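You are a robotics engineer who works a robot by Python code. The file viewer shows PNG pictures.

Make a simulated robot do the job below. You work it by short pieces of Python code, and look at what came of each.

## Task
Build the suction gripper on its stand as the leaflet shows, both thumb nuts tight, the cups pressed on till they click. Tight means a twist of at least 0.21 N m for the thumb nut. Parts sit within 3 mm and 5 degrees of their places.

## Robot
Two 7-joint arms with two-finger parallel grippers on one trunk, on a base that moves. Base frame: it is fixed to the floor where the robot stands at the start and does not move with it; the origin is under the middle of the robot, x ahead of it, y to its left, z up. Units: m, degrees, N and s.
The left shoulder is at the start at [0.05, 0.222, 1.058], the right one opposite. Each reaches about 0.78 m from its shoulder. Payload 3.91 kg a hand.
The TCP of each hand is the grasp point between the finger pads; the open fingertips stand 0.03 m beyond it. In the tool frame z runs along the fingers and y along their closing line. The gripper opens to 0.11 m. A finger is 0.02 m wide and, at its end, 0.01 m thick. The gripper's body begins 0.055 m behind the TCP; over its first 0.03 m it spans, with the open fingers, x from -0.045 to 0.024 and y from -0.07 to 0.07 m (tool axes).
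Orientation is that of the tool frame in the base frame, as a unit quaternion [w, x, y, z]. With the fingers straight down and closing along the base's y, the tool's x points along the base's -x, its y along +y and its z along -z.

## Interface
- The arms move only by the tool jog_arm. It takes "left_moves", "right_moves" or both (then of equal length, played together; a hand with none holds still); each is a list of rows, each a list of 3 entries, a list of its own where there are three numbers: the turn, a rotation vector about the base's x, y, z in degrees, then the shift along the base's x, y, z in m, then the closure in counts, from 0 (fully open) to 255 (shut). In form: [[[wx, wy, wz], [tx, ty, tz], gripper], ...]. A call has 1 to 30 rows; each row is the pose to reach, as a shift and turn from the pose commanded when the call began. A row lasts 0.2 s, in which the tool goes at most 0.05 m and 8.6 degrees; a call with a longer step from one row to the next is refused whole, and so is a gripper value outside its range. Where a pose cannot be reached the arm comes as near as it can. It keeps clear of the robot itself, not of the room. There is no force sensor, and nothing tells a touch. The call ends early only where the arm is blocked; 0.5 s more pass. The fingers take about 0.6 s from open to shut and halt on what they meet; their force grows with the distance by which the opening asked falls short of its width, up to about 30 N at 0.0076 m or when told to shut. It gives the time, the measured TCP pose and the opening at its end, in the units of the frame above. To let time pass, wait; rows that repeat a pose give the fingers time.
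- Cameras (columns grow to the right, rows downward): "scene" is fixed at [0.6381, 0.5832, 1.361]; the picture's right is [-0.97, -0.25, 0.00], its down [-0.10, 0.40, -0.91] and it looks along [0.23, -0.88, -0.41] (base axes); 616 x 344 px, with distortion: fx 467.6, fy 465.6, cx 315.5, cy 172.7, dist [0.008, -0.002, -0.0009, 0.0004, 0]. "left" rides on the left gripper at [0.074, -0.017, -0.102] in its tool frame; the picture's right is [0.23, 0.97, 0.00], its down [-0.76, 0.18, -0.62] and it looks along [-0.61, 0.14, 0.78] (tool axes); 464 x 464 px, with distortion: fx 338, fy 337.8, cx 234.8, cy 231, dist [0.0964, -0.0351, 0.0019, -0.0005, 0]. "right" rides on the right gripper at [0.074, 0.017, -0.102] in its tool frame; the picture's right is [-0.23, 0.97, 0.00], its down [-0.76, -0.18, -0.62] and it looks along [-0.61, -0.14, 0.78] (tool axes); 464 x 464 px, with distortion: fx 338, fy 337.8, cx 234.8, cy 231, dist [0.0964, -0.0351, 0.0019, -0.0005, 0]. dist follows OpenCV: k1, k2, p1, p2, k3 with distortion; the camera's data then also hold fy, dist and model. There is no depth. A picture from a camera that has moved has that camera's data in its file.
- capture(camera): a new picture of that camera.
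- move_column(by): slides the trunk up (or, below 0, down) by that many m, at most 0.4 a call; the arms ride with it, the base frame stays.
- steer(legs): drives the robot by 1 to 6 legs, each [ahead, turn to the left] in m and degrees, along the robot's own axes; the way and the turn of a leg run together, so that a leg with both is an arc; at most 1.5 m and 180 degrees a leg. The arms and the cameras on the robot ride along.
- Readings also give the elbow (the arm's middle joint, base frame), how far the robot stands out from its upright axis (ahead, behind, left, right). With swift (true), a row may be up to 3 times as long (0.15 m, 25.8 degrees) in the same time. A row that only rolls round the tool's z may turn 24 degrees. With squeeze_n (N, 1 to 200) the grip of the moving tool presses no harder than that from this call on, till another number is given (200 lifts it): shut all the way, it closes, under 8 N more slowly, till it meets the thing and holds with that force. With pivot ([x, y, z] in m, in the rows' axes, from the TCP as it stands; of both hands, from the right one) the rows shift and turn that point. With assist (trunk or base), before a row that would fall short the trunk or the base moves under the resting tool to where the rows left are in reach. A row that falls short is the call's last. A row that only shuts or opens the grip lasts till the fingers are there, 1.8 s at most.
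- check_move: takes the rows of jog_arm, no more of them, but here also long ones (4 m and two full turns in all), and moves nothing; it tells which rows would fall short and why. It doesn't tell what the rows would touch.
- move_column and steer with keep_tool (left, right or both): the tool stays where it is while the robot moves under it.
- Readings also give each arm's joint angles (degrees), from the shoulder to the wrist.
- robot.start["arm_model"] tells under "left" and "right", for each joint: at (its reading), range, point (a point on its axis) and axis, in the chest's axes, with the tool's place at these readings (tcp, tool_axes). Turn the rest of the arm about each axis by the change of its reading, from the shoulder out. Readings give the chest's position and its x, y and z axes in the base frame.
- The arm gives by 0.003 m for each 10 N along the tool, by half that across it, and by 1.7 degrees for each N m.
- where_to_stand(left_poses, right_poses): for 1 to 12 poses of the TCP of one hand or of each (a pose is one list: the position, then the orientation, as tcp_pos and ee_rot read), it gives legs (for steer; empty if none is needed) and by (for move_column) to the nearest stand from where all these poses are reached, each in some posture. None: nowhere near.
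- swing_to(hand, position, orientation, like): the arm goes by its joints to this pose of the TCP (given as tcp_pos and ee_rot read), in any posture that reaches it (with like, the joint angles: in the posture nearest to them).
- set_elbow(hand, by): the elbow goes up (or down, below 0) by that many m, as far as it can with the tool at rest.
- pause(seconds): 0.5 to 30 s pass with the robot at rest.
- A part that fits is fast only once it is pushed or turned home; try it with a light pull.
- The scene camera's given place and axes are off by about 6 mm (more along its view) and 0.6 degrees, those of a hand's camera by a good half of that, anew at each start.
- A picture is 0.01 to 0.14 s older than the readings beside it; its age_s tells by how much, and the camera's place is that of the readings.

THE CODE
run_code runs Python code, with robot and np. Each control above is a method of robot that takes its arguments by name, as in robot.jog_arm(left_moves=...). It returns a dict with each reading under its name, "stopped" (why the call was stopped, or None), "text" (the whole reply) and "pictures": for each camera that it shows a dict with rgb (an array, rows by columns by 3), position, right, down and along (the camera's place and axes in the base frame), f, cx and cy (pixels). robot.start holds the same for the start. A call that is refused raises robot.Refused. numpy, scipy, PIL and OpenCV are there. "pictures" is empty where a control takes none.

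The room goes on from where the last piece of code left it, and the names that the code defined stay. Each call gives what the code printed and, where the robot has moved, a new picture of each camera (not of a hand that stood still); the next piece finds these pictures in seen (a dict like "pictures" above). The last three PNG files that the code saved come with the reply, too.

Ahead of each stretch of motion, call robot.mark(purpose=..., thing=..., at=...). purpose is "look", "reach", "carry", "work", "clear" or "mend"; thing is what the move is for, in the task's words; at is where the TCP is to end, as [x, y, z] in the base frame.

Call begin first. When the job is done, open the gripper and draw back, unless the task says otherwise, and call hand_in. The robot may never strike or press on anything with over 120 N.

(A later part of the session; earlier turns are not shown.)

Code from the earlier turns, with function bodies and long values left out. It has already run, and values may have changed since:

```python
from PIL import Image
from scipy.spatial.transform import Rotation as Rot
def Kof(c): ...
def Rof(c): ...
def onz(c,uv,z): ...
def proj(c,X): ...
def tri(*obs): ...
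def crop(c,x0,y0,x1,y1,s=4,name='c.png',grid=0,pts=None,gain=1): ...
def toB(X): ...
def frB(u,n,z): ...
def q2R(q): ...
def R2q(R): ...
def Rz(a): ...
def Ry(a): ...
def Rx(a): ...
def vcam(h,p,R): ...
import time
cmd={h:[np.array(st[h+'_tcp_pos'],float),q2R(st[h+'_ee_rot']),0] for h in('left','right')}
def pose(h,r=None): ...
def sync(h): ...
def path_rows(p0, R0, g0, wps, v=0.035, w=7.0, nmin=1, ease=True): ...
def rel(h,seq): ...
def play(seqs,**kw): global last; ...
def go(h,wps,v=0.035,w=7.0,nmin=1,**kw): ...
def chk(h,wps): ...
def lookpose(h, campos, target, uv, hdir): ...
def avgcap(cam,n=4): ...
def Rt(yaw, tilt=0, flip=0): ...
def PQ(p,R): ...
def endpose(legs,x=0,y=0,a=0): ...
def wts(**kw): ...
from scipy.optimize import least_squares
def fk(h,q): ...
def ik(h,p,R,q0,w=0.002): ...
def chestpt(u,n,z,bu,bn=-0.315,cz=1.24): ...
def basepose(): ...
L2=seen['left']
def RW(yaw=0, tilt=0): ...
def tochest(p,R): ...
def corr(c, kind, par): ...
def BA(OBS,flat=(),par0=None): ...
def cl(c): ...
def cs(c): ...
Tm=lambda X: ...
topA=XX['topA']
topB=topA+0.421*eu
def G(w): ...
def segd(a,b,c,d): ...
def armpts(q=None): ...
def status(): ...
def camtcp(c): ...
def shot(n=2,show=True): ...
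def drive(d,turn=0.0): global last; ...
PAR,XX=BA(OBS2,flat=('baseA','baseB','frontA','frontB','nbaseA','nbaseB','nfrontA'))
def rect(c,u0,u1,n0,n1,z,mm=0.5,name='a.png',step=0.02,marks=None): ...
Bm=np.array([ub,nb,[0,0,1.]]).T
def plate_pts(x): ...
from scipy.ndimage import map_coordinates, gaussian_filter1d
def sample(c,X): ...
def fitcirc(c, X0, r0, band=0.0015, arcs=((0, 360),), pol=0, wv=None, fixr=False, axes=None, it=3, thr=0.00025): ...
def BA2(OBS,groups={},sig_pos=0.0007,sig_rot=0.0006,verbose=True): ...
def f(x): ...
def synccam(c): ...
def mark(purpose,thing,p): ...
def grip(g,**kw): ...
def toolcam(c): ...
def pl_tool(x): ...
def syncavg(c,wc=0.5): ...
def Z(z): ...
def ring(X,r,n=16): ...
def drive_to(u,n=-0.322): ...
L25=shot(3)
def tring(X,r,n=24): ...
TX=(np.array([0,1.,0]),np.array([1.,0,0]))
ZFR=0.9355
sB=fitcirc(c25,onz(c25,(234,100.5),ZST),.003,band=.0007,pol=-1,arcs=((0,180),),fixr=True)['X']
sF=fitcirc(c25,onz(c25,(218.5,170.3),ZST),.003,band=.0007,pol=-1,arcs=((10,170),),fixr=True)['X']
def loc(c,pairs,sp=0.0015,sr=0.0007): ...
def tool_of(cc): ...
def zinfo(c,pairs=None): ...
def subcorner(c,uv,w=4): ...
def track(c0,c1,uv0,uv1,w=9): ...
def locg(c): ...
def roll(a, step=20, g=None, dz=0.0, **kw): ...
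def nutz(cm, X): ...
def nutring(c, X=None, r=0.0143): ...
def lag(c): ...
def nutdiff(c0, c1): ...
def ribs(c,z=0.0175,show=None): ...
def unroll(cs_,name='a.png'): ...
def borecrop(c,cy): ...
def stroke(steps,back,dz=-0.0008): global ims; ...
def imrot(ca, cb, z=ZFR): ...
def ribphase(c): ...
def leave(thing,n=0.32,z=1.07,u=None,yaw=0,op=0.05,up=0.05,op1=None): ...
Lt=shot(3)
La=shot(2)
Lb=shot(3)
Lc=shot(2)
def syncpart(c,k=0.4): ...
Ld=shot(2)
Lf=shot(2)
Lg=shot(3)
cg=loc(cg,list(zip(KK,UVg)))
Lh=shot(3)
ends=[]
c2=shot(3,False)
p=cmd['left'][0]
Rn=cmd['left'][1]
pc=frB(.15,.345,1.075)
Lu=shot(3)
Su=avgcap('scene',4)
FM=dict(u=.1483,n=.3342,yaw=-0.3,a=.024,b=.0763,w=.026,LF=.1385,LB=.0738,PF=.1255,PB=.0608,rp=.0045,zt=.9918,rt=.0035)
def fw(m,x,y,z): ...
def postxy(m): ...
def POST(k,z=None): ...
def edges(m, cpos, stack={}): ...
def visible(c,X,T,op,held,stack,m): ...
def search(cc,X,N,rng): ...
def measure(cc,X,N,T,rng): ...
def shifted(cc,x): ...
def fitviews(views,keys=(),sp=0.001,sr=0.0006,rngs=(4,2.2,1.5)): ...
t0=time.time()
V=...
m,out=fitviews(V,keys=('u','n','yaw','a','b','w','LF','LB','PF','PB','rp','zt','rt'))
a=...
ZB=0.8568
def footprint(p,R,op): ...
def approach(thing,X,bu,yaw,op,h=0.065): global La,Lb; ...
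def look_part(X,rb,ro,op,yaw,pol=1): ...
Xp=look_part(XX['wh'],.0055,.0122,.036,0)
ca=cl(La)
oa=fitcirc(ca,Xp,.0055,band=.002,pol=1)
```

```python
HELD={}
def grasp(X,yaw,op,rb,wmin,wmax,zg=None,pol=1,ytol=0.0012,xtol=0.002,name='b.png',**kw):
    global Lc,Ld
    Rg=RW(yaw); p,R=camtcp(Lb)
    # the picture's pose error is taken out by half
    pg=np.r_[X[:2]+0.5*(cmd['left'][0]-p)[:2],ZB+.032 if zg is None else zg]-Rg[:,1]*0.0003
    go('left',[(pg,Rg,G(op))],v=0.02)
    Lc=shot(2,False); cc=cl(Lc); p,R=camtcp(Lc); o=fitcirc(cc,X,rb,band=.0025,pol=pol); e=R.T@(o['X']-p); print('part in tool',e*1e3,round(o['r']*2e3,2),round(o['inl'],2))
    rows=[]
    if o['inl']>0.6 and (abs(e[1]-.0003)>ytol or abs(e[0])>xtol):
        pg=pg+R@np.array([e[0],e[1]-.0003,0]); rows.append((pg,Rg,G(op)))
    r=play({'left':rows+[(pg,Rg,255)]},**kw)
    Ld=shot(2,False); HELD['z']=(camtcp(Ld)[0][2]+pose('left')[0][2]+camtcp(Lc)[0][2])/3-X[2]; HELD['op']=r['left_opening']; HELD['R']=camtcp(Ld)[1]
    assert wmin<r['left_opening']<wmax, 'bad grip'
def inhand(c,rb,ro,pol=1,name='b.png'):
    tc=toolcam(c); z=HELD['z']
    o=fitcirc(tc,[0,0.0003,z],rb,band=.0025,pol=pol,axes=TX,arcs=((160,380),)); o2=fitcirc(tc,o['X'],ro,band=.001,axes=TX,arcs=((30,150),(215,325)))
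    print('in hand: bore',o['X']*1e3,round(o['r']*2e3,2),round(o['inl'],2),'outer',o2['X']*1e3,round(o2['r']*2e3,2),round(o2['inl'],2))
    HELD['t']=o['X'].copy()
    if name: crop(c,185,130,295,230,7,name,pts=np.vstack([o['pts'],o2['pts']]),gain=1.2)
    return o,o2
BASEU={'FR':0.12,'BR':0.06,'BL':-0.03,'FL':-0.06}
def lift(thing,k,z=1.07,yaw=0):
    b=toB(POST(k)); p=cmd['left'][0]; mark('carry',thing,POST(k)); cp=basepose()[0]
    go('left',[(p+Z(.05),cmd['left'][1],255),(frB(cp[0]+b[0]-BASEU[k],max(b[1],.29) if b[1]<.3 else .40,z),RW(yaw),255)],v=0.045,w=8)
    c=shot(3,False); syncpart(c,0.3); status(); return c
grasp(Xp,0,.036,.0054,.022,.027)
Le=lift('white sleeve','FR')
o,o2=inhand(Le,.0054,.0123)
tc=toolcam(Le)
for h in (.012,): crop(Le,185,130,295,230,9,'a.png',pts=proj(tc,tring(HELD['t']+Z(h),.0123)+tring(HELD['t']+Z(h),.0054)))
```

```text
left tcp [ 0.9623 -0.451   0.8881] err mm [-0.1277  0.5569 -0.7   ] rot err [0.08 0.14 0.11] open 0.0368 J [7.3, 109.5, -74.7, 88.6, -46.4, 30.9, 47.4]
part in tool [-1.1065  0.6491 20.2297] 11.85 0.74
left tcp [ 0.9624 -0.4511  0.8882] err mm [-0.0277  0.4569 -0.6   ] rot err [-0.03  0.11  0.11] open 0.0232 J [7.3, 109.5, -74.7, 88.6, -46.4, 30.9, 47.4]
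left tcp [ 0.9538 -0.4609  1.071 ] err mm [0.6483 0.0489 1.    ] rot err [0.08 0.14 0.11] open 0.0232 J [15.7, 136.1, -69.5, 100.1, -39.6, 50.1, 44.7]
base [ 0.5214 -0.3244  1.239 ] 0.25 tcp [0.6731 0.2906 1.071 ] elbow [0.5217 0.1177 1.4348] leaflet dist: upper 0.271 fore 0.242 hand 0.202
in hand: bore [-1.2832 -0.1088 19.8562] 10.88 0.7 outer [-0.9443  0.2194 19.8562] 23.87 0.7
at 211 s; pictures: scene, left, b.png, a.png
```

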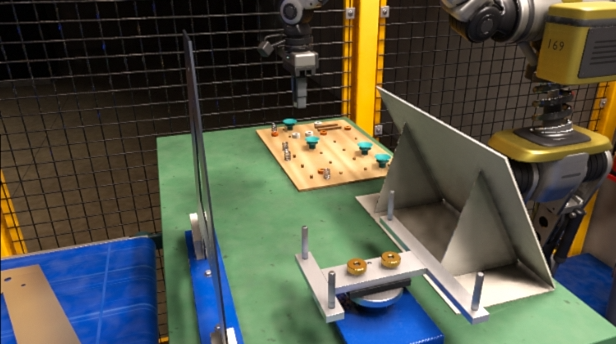

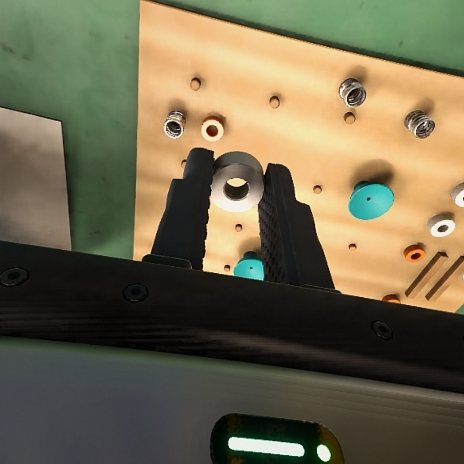

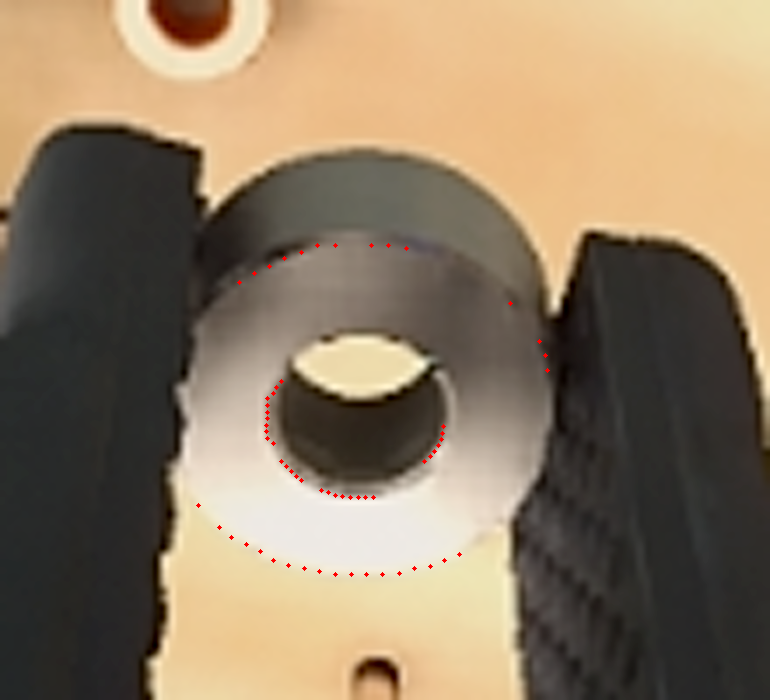

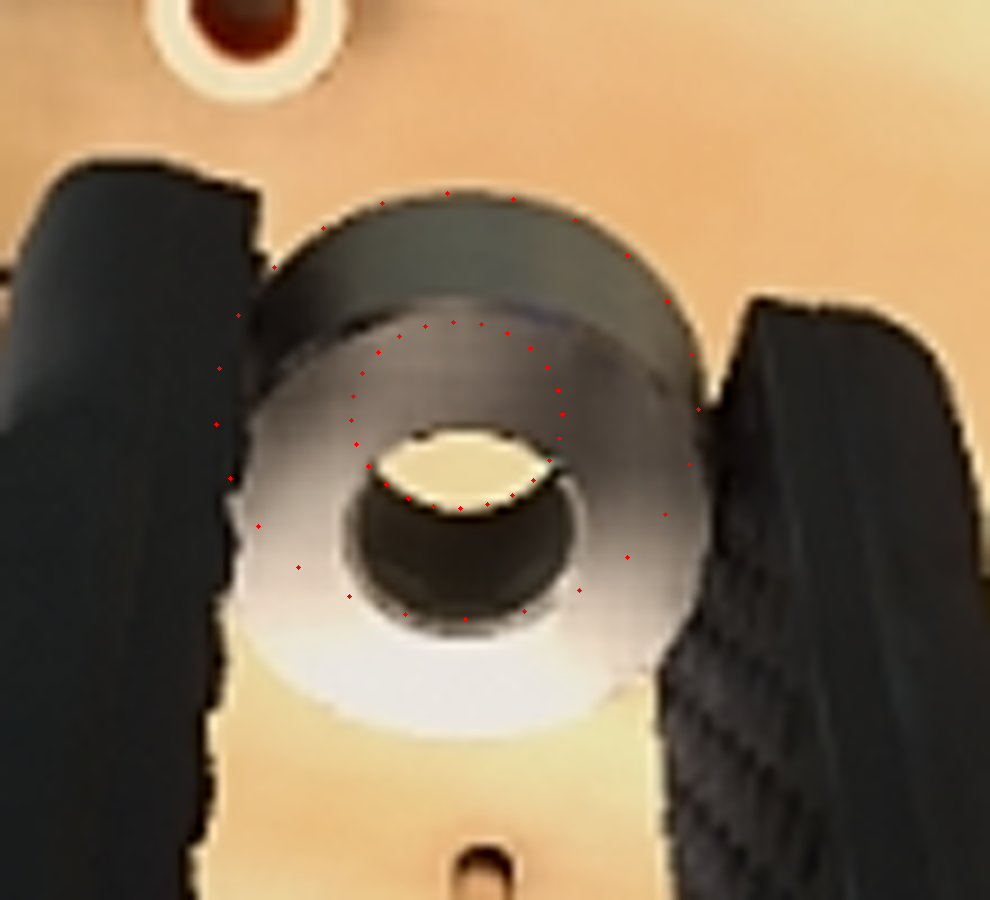

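```python
def fitarcs(c,X0,arcs,free_z=False,rngs=(4,2),name='b.png',sz=0.0005):
    # arcs: (radius, dz, a0, a1); angle 0: +y, 90: +x (towards the camera); tool frame
    tc=toolcam(c); X=np.array(X0,float); O=[];N=[]
    for r_,dz,a0,a1 in arcs:
        an=np.radians(np.arange(a0,a1+1,6.)); nn=np.c_[np.sin(an),np.cos(an),0*an]; O.append(nn*r_+Z(dz)); N.append(nn)
    O=np.vstack(O);N=np.vstack(N);T=np.full(len(O),2); z0=X[2]
    for rng in rngs:
        q,n2,ok=measure(tc,X+O,N,T,rng)
        f=lambda x:np.r_[(((proj(tc,x+O)-q)*n2).sum(1)/.4)[ok],(x[2]-z0)/(sz if free_z else 1e-5),(x[1]-.0003)/.0004]
        s=least_squares(f,X,loss='cauchy',x_scale=1e-3); X=s.x
    e=((proj(tc,X+O)-q)*n2).sum(1); good=ok&(np.abs(e)<.7)
    print('in hand',X*1e3,'inl',good.mean().round(2))
    if name: crop(c,170,105,310,245,6,name,pts=proj(tc,X+O),gain=1.2)
    return X
SLEEVE=dict(h=.012,ro=.0123,arcs=[(.0123,.012,35,145),(.0121,0,215,325),(.0055,.012,230,310),(.0057,0,200,340)])
STACK={}
def hover(k,part,gap=0.004,yaw=0):
    global Lf,Lg,cg,Rh
    drive_to(BASEU[k])
    Lf=shot(2,False); syncpart(Lf,0.5)
    Rh=RW(yaw); tb=HELD['t']+Z(part['h']); ph=POST(k)+Z(gap)-Rh@tb
    go('left',[(ph+Z(.012),Rh,255),(ph,Rh,255)],v=0.025)
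    status(); return relocate(k,part)
def relocate(k,part,name='a.png'):
    global Lg,cg
    Lg=shot(3,False); _,out=fitviews([(Lg,HELD['op'],(part['ro'],HELD['t'][2],HELD['t'][2]+part['h']),STACK)],rngs=(5,2.5,1.5)); cg=out[0][0]
    p,R=tool_of(cg); d=POST(k)-(p+R@(HELD['t']+Z(part['h']))); print('post tip minus part bottom mm',Bm.T@d*1e3,'tilt',np.degrees(Bm.T@R[:,2])[:2].round(2))
    if name: crop(cg,60,10,420,290,3.5,name,pts=out[0][1][np.abs(out[0][2])<.6],gain=1.1)
    return d
HELD['t']=fitarcs(Le,HELD['t'],SLEEVE['arcs'])
d=hover('FR',SLEEVE)
```

```text
in hand [-1.0453  0.2118 19.8566] inl 0.79
carried cmd minus reading mm [-0.0345 -0.3547 -0.9166]
base [ 0.1234 -0.3243  1.2384] -0.43 tcp [0.2817 0.2888 1.0706] elbow [0.1291 0.1177 1.4343] leaflet dist: upper 0.273 fore 0.194 hand 0.125
left tcp [ 0.6946 -0.1494  1.0276] err mm [-0.1441  1.1176 -0.3621] rot err [ 0.08  0.14 -0.04] open 0.0232 J [12.8, 136.6, -72.7, 111.6, -42.7, 37.6, 50.3]
base [ 0.1206 -0.3238  1.2381] -0.42 tcp [0.2703 0.2464 1.0276] elbow [0.1347 0.1167 1.4375] leaflet dist: upper 0.274 fore 0.134 hand 0.082
 view 0 n 100 inl 0.95 shift mm [-0.4835  1.4454  1.2464] rot [0.01 0.   0.01]
post tip minus part bottom mm [ 2.2143 -2.0477 -4.844 ] tilt [-0.07  0.02]
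at 214 s; pictures: scene, right, left, b.png, a.png
```

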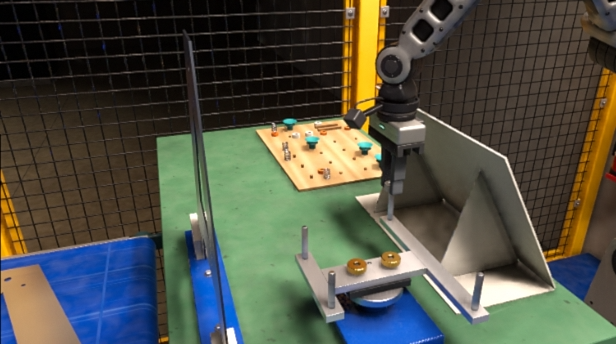

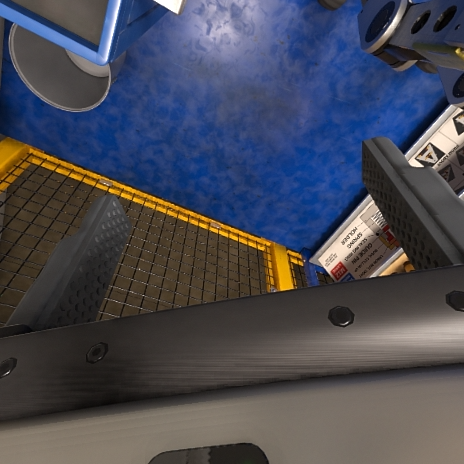

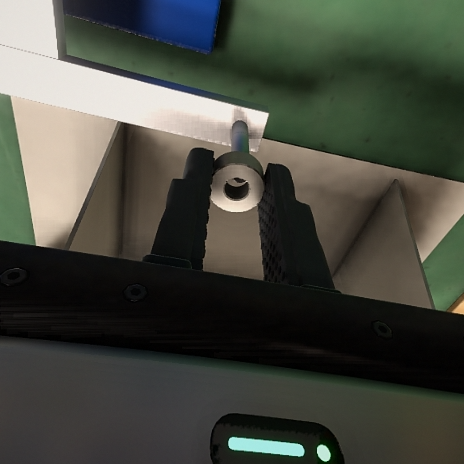

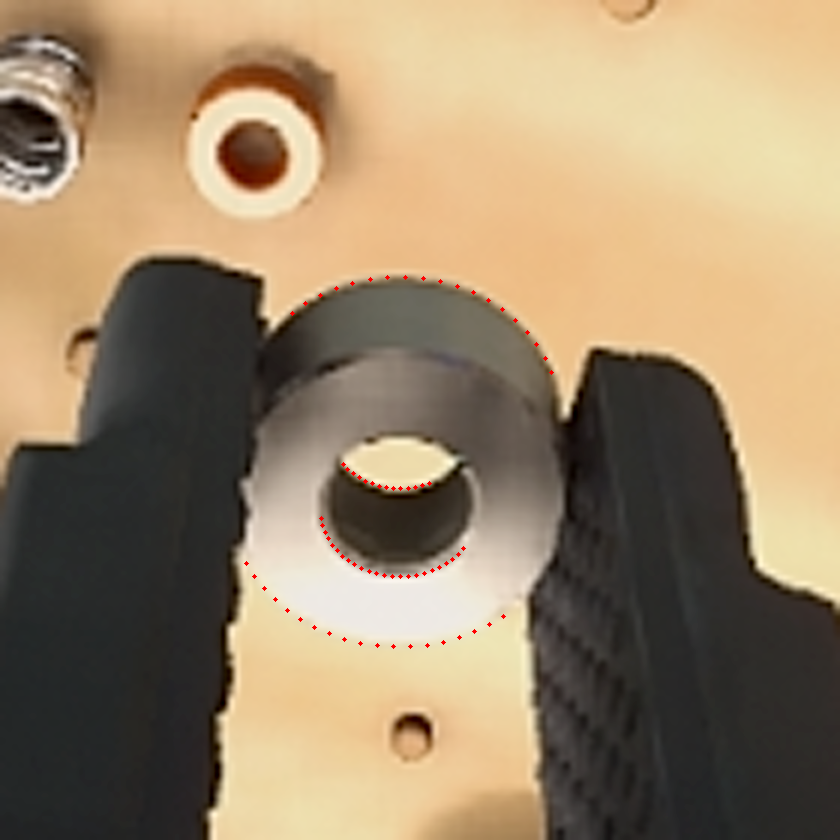

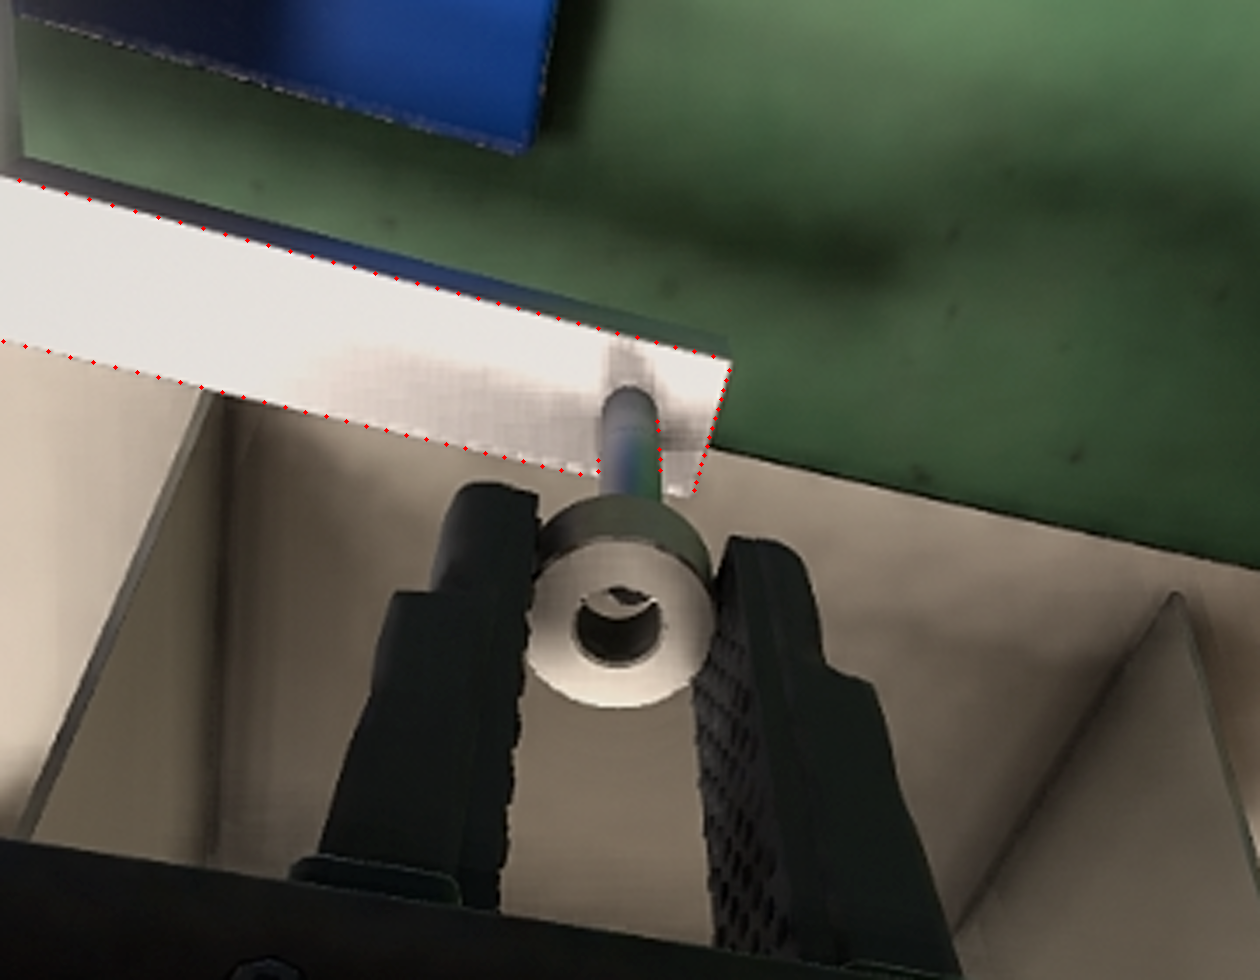

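```python
import inspect
mark('carry','white sleeve',POST('FR')+Z(-0.0566+0.032))
go('left',[(cmd['left'][0]+np.r_[d[:2],-0.002],Rh,255)],v=0.01)
d=relocate('FR',SLEEVE)
```

```text
left tcp [ 0.6938 -0.1534  1.0273] err mm [-0.4587  0.0943  1.3379] rot err [ 0.11  0.03 -0.04] open 0.0232 J [12.3, 136.4, -72.2, 111.9, -42.8, 37.2, 50.9]
 view 0 n 101 inl 0.97 shift mm [-1.5655  2.2049  1.5607] rot [0.01 0.   0.  ]
post tip minus part bottom mm [ 0.3982 -0.218  -3.364 ] tilt [-0.06 -0.14]
at 215 s; pictures: scene, a.png
```

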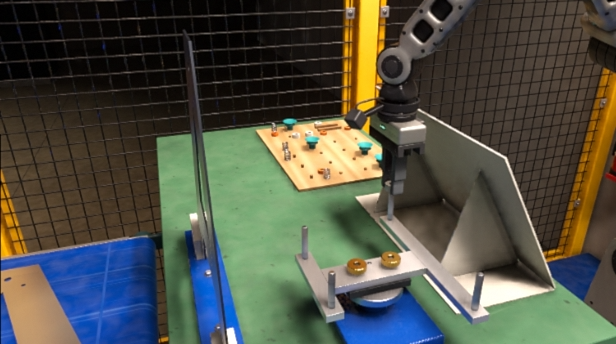

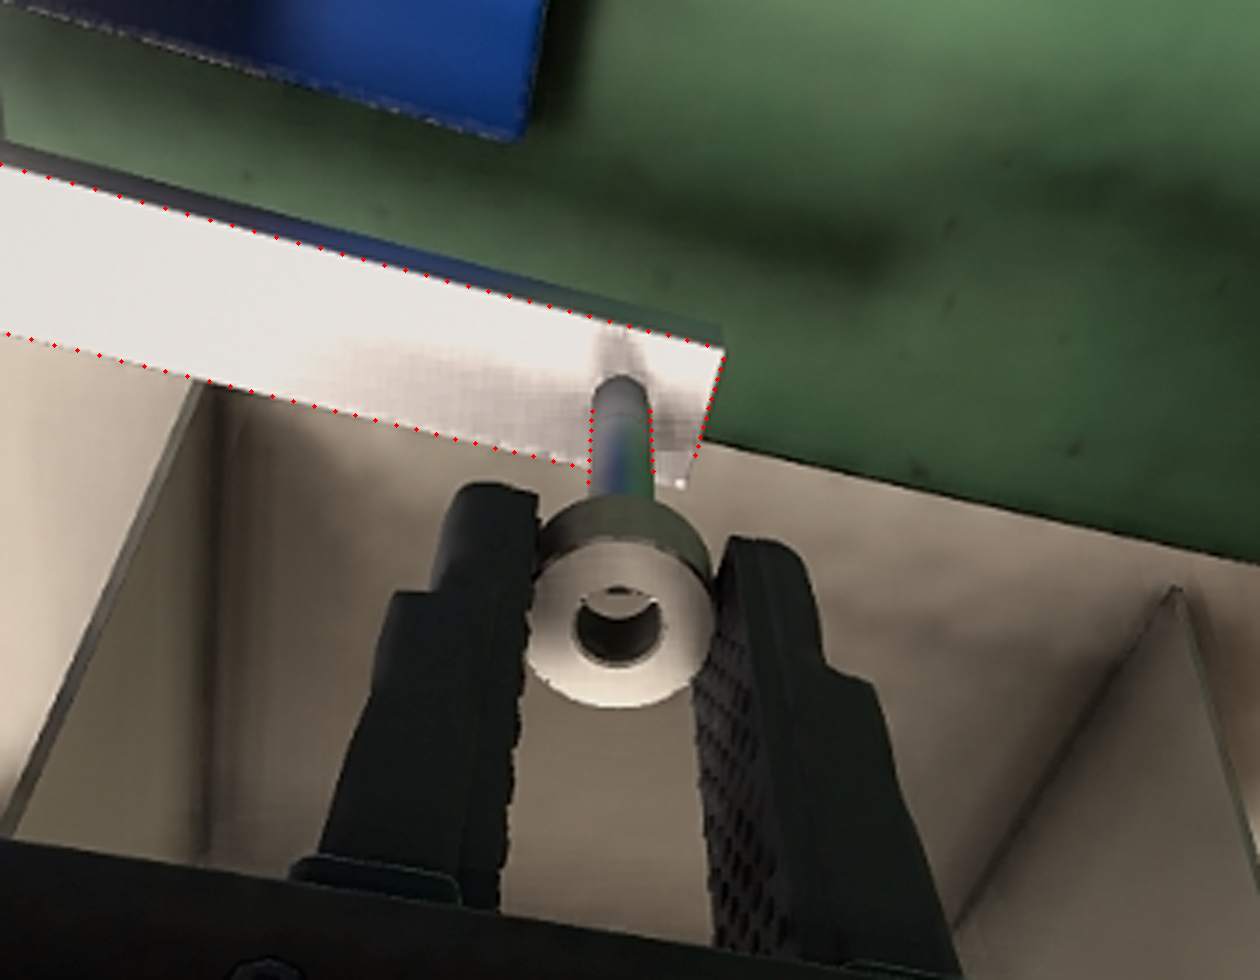

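```python
p0=cmd['left'][0]+np.r_[d[:2],0]; zseat=cmd['left'][0][2]+d[2]-(POST('FR')[2]-ZFR)
print(zseat)
go('left',[(p0+Z(d[2]+.001),Rh,255),(p0+Z(d[2]-.011),Rh,255)],v=0.004)
d2=relocate('FR',SLEEVE); t2=fitarcs(Lg,HELD['t'],SLEEVE['arcs'][:2],free_z=True)
```

```text
0.9659926069522213
left tcp [ 0.6928 -0.1527  1.0133] err mm [-1.4966  1.2467  1.7019] rot err [ 0.08  0.14 -0.04] open 0.0232 J [11.0, 134.4, -72.5, 111.6, -43.6, 34.9, 51.7]
 view 0 n 84 inl 0.94 shift mm [-1.832   1.3405  0.4855] rot [0.01 0.   0.01]
post tip minus part bottom mm [-0.1782  0.1493 10.4494] tilt [-0.02 -0.18]
in hand [-1.2744  0.2869 20.5118] inl 0.92
at 216 s; pictures: scene, left, a.png, b.png
```

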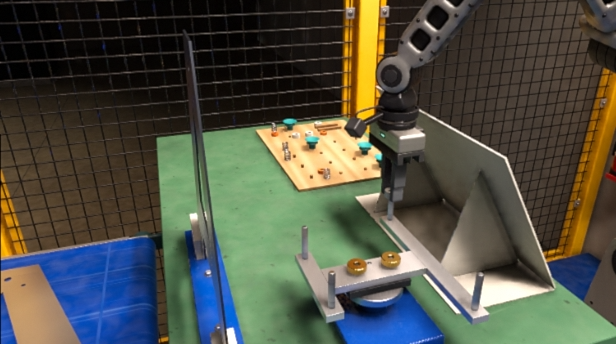

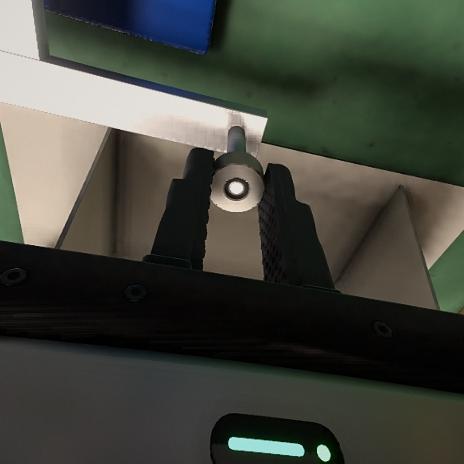

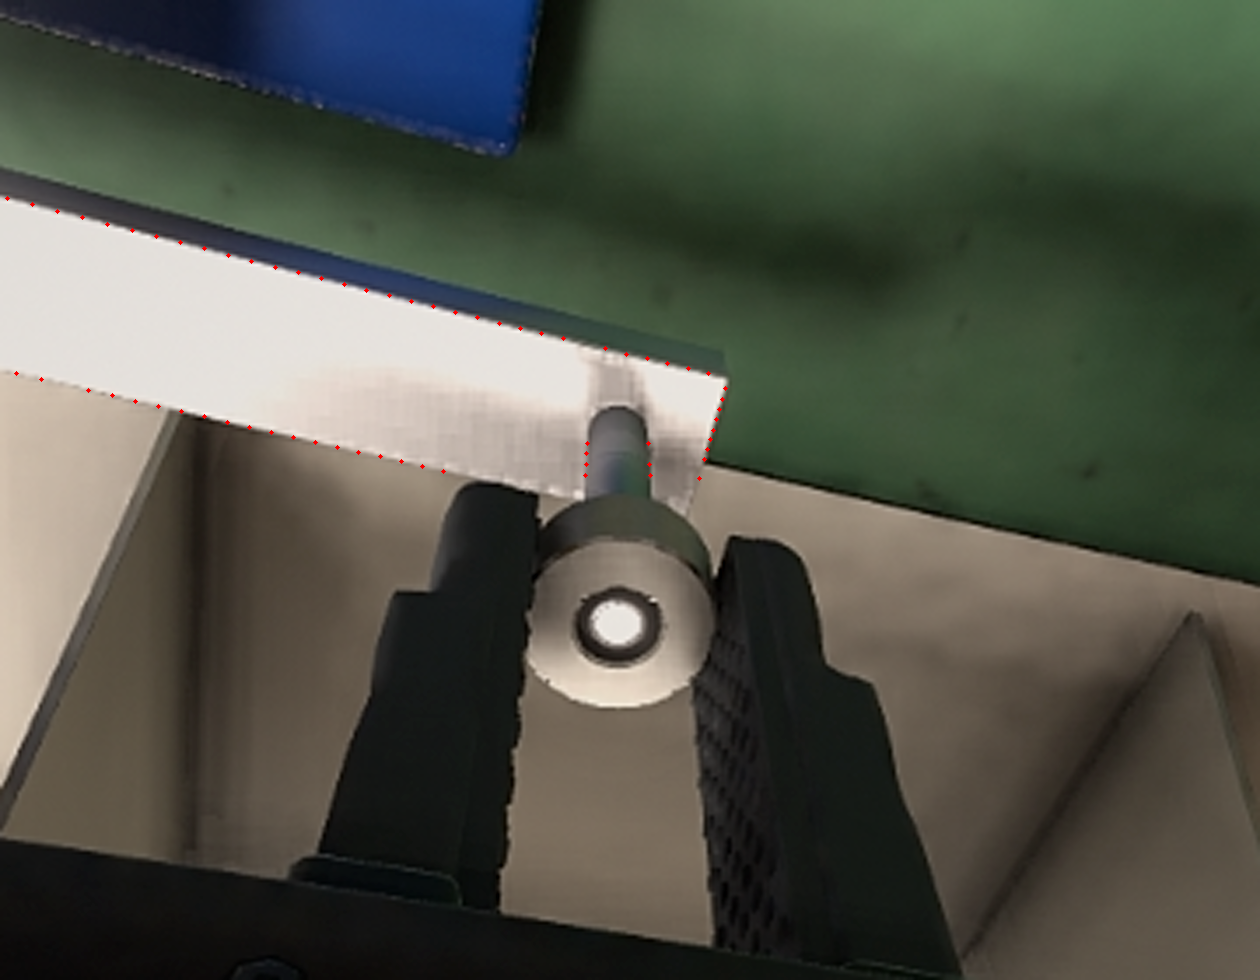

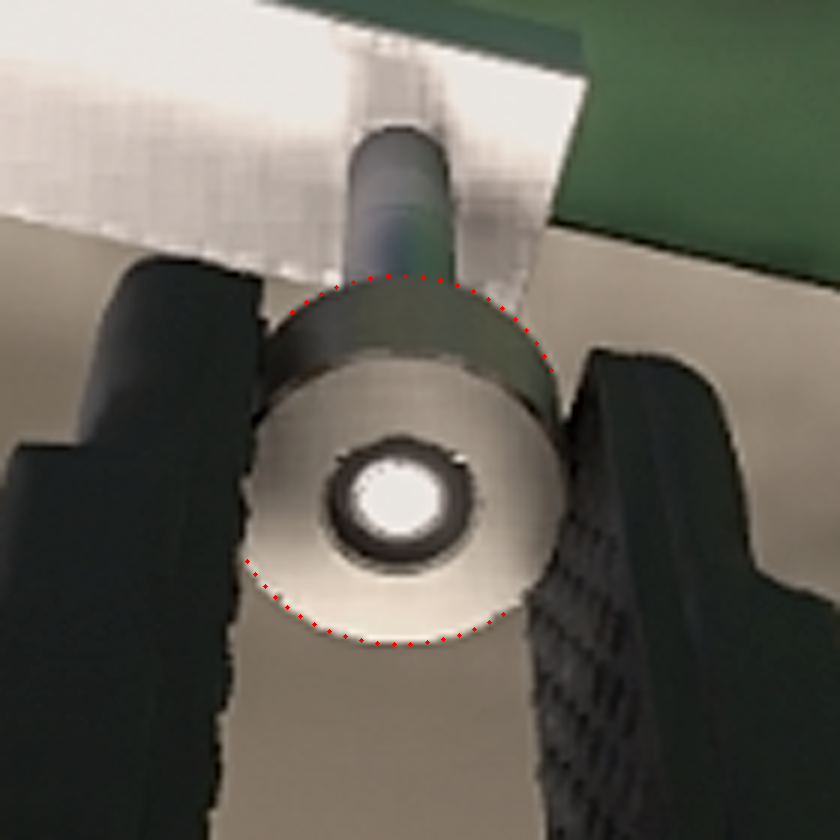

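```python
status(); pts=armpts(); print([toB(p).round(3) for p in pts]); print(toB(topA),toB(topB))
```

```text
base [ 0.1207 -0.3239  1.2381] -0.42 tcp [0.272  0.243  1.0133] elbow [0.1427 0.1241 1.4303] leaflet dist: upper 0.270 fore 0.120 hand 0.079
[array([ 0.172, -0.166,  1.238]), array([ 0.172, -0.102,  1.238]), array([ 0.161, -0.038,  1.299]), array([0.143, 0.124, 1.43 ]), array([0.185, 0.175, 1.363]), array([0.272, 0.244, 1.202]), array([0.272, 0.244, 1.147])]
[0.0979 0.1673 1.1121] [0.5188 0.1599 1.1121]
at 216 s; pictures: none, as the robot has not moved
```

```python
p1=cmd['left'][0]+np.r_[0.5*d2[:2],0]+Z(-(POST('FR')[2]-ZFR-d2[2])+0.0008)
go('left',[(p1,Rh,255)],v=0.012)
d3=relocate('FR',SLEEVE); t3=fitarcs(Lg,HELD['t'],SLEEVE['arcs'][:2],free_z=True,name=None); status()
```

```text
left tcp [ 0.6927 -0.1542  0.9665] err mm [-1.6097 -0.3688  0.258 ] rot err [ 0.11  0.03 -0.04] open 0.0232 J [6.4, 127.5, -73.0, 109.8, -46.2, 28.1, 54.0]
 view 0 n 81 inl 0.86 shift mm [-0.9432  0.8233  0.3241] rot [0.   0.01 0.01]
post tip minus part bottom mm [ 0.295   0.8104 57.7254] tilt [-0.   -0.09]
in hand [-0.8294  0.3839 20.0116] inl 0.5
base [ 0.1206 -0.3239  1.2381] -0.42 tcp [0.2732 0.2421 0.9665] elbow [0.1614 0.1458 1.4038] leaflet dist: upper 0.254 fore 0.091 hand 0.079
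at 218 s; pictures: scene, left, a.png
```

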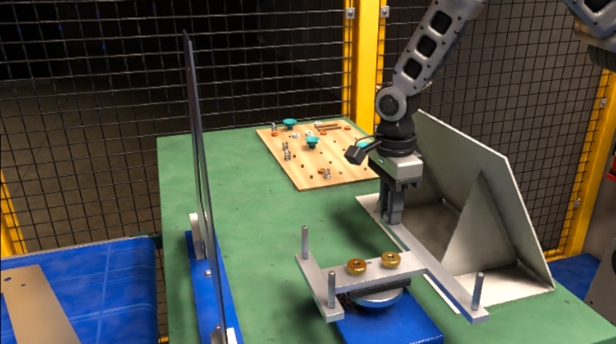

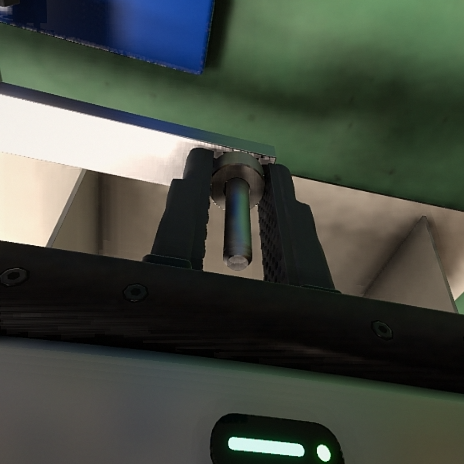

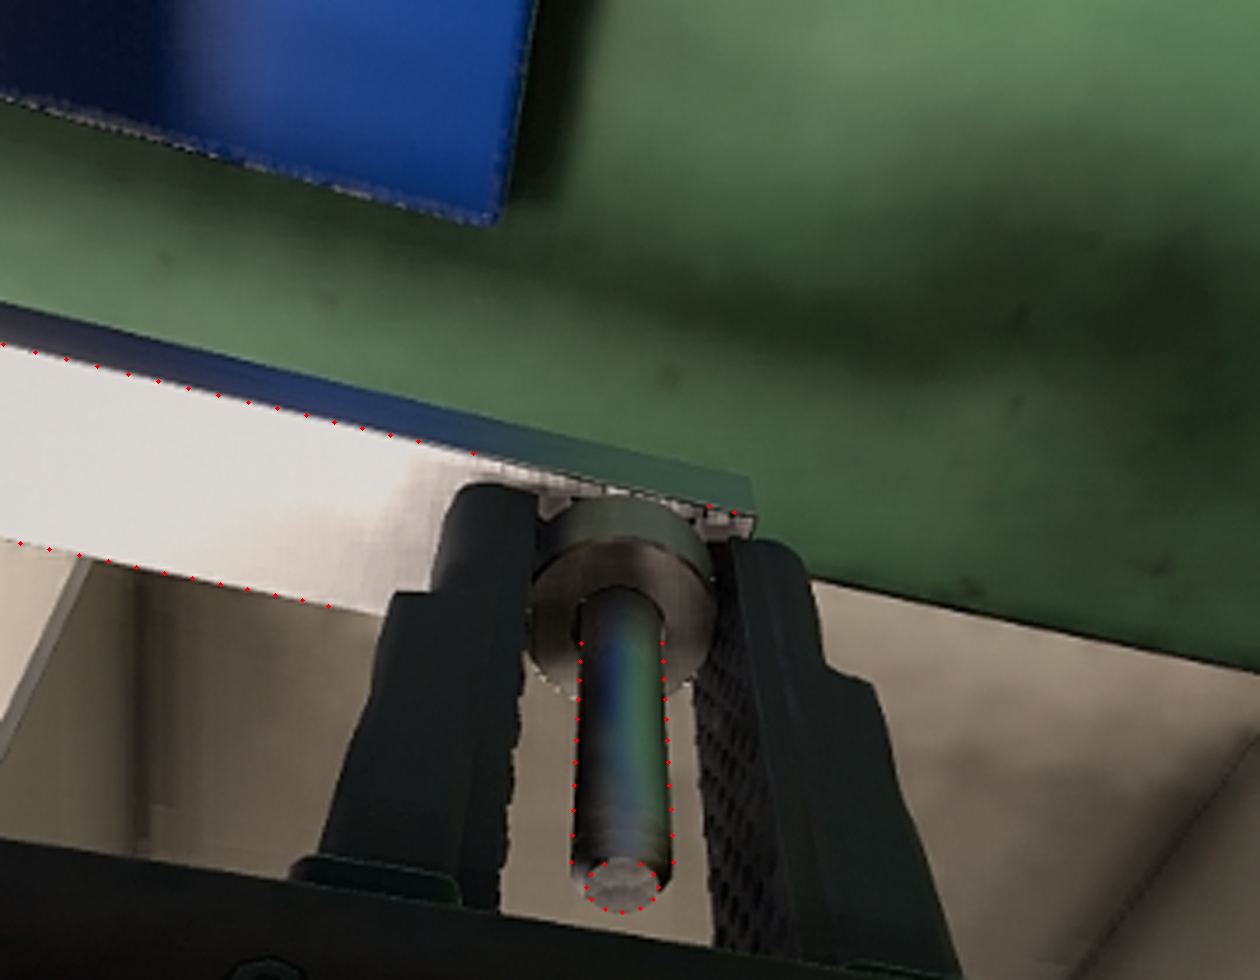

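```python
def release(thing,op=.036,op2=.042,z=1.07,ztop=None):
    p=cmd['left'][0]; mark('clear',thing,np.r_[p[:2],z]); grip(G(op))
    return leave(thing,z=z,op=op2,up=(ztop or 0.992)+0.042-p[2],op1=op)
release('white sleeve'); STACK['FR']=(ZFR+.012,.0123)
cS=avgcap('scene',3); crop(cS,290,180,500,330,5,'c.png')
X=XX['wh2']; print(toB(X))
approach('white sleeve',X,0.72,0,.042); Xp=look_part(X,.0055,.0122,.036,0)
```

```text
left tcp [ 0.6933 -0.1533  0.9669] err mm [-1.0097  0.5312  0.658 ] rot err [ 0.08  0.14 -0.04] open 0.036 J [6.5, 127.6, -73.0, 109.8, -46.1, 28.2, 53.9]
left tcp [ 0.757  -0.1083  1.0708] err mm [0.8106 0.7173 0.8   ] rot err [ 0.03 -0.11 -0.04] open 0.0422 J [16.5, 133.1, -71.9, 92.5, -37.8, 52.7, 39.6]
[0.9355 0.181  0.8691]
carried cmd minus reading mm [ 2.5353 -3.9516 -1.5581]
base [ 0.717  -0.3251  1.2374] 0.29 tcp [0.8542 0.3206 1.0708] elbow [0.7171 0.127  1.4213] leaflet dist: upper 0.344 fore 0.355 hand 0.372
left tcp [ 1.0067 -0.7392  0.9353] err mm [-0.5808  0.9625  1.2468] rot err [ 0.14 -0.08  0.22] open 0.0422 J [-21.4, 128.1, -46.0, 114.6, -52.2, 18.5, 76.8]
base [ 0.7169 -0.3252  1.2374] 0.29 tcp [0.9344 0.1811 0.9353] elbow [0.8403 0.1407 1.3928] leaflet dist: upper 0.372 fore 0.397 hand 0.418
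bore [0.9347 0.1822 0.8691] 10.82 0.81 outer [0.9347 0.1819 0.8691] 24.27 0.83
at 225 s; pictures: scene, right, left, c.png, a.png
```

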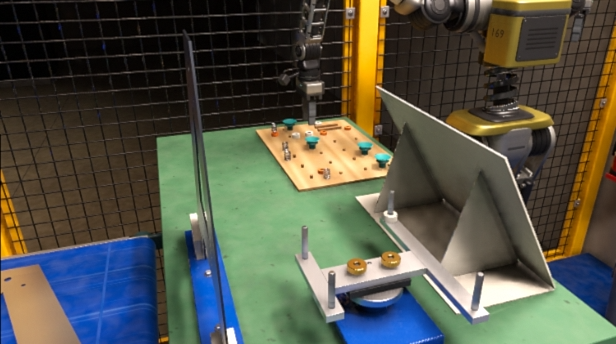

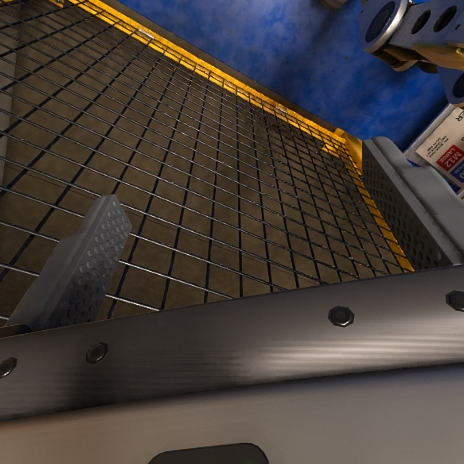

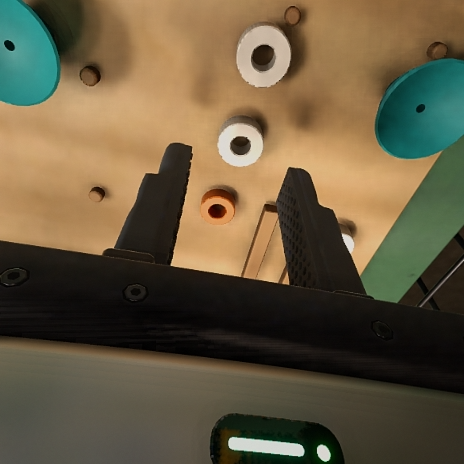

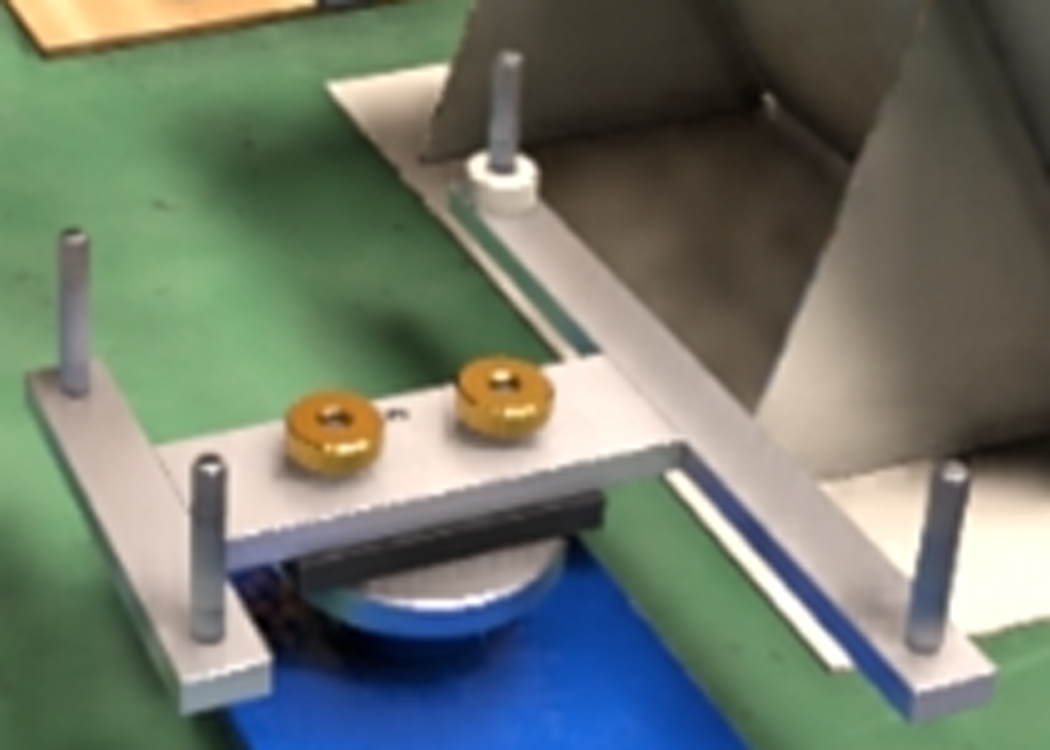

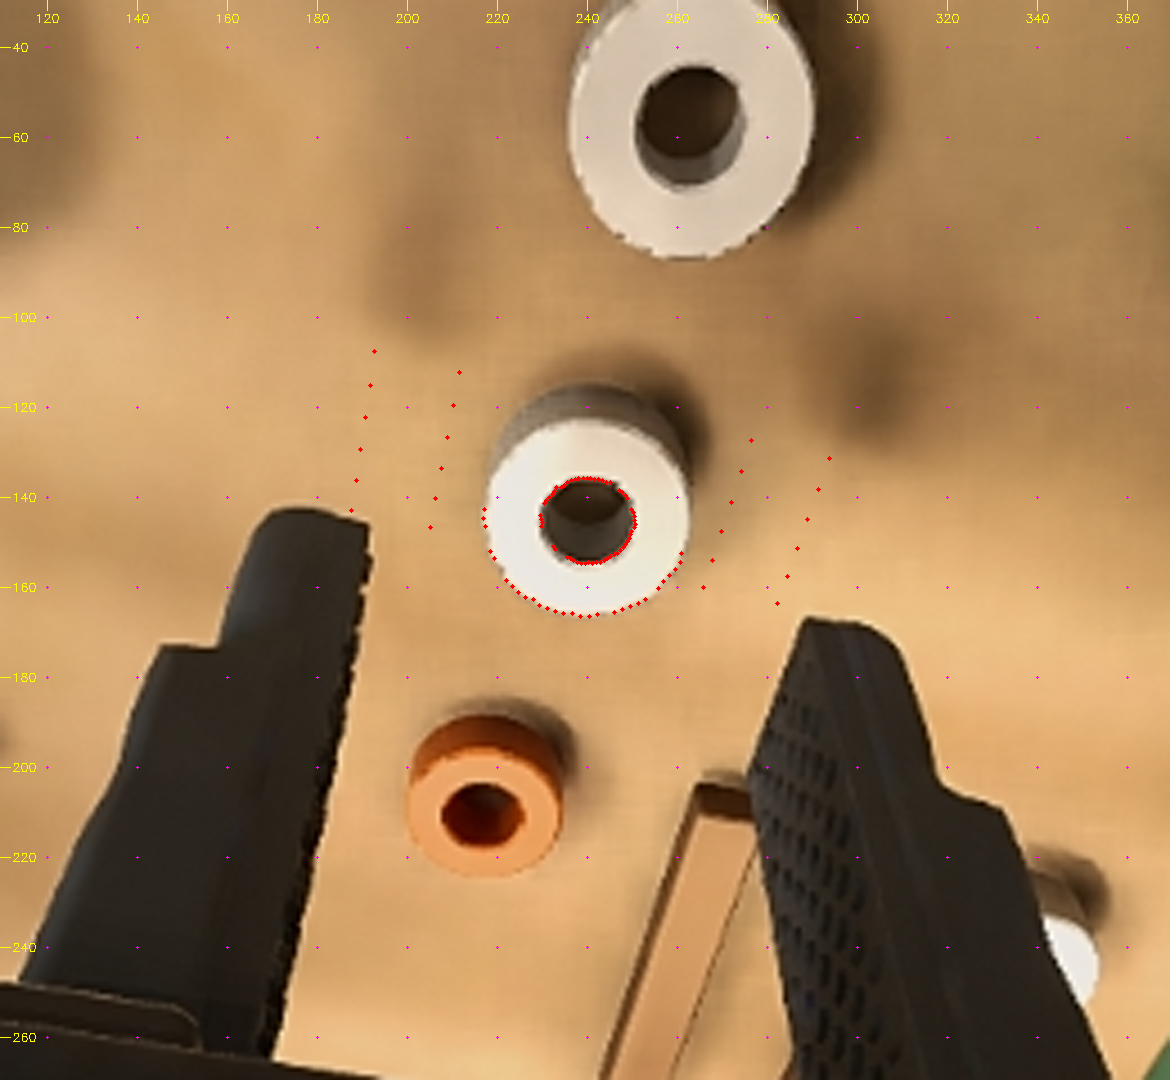

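```python
cb=cl(Lb); o=fitcirc(cb,onz(cb,(262.5,57.5),0.8691),.0055,band=.002,pol=1); XX['wh3']=o['X']; print('wh3',toB(o['X']),o['r'],o['inl'])
VIEWS_B={'wh2':Lb}
grasp(Xp,0,.036,.0054,.022,.027); Le=lift('white sleeve','BR'); HELD['t']=fitarcs(Le,[0,0.0003,HELD['z']],SLEEVE['arcs']); VIEWS_B['wh2up']=Le
d=hover('BR',SLEEVE)
```

```text
wh3 [0.9348 0.2248 0.8691] 0.005516942289562222 0.8333333333333334
left tcp [ 1.0083 -0.7392  0.8886] err mm [ 0.7819  0.985  -0.2   ] rot err [ 0.29 -0.15 -0.4 ] open 0.0364 J [-34.7, 123.9, -38.6, 110.3, -55.3, 12.7, 80.3]
part in tool [-1.0904  1.2676 19.8351] 11.2 0.64
left tcp [ 1.0084 -0.7393  0.8889] err mm [0.8819 0.885  0.1   ] rot err [ 0.29 -0.15 -0.4 ] open 0.0227 J [-34.7, 123.9, -38.6, 110.4, -55.3, 12.7, 80.3]
left tcp [ 1.1502 -0.5601  1.0692] err mm [-0.4574 -0.0507 -0.8   ] rot err [ 0.    0.   -0.26] open 0.0227 J [13.0, 120.4, -68.0, 66.3, -35.6, 64.0, 29.7]
base [ 0.7168 -0.325   1.2374] 0.29 tcp [0.8642 0.3996 1.0692] elbow [0.7414 0.1634 1.3702] leaflet dist: upper 0.326 fore 0.341 hand 0.420
in hand [-1.3571  0.1821 19.8694] inl 0.72
carried cmd minus reading mm [1.2231 1.1501 1.3019]
base [ 0.0567 -0.3261  1.2377] -0.06 tcp [0.2091 0.3966 1.069 ] elbow [0.0843 0.1619 1.3711] leaflet dist: upper 0.234 fore 0.232 hand 0.231
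left tcp [ 0.8097 -0.0012  1.0269] err mm [ 0.6894 -2.8905 -1.075 ] rot err [ 0.11  0.03 -0.15] open 0.0227 J [11.3, 110.8, -67.3, 54.8, -36.4, 64.5, 26.8]
base [ 0.0584 -0.3262  1.2383] -0.06 tcp [0.2102 0.4241 1.0269] elbow [0.0992 0.1807 1.3266] leaflet dist: upper 0.201 fore 0.202 hand 0.259
 view 0 n 119 inl 0.93 shift mm [-0.3718  0.3086 -0.769 ] rot [ 0.   -0.    0.02]
post tip minus part bottom mm [-0.3447  0.3977 -3.43  ] tilt [0.1  0.04]
at 234 s; pictures: scene, right, left, b.png, a.png
```

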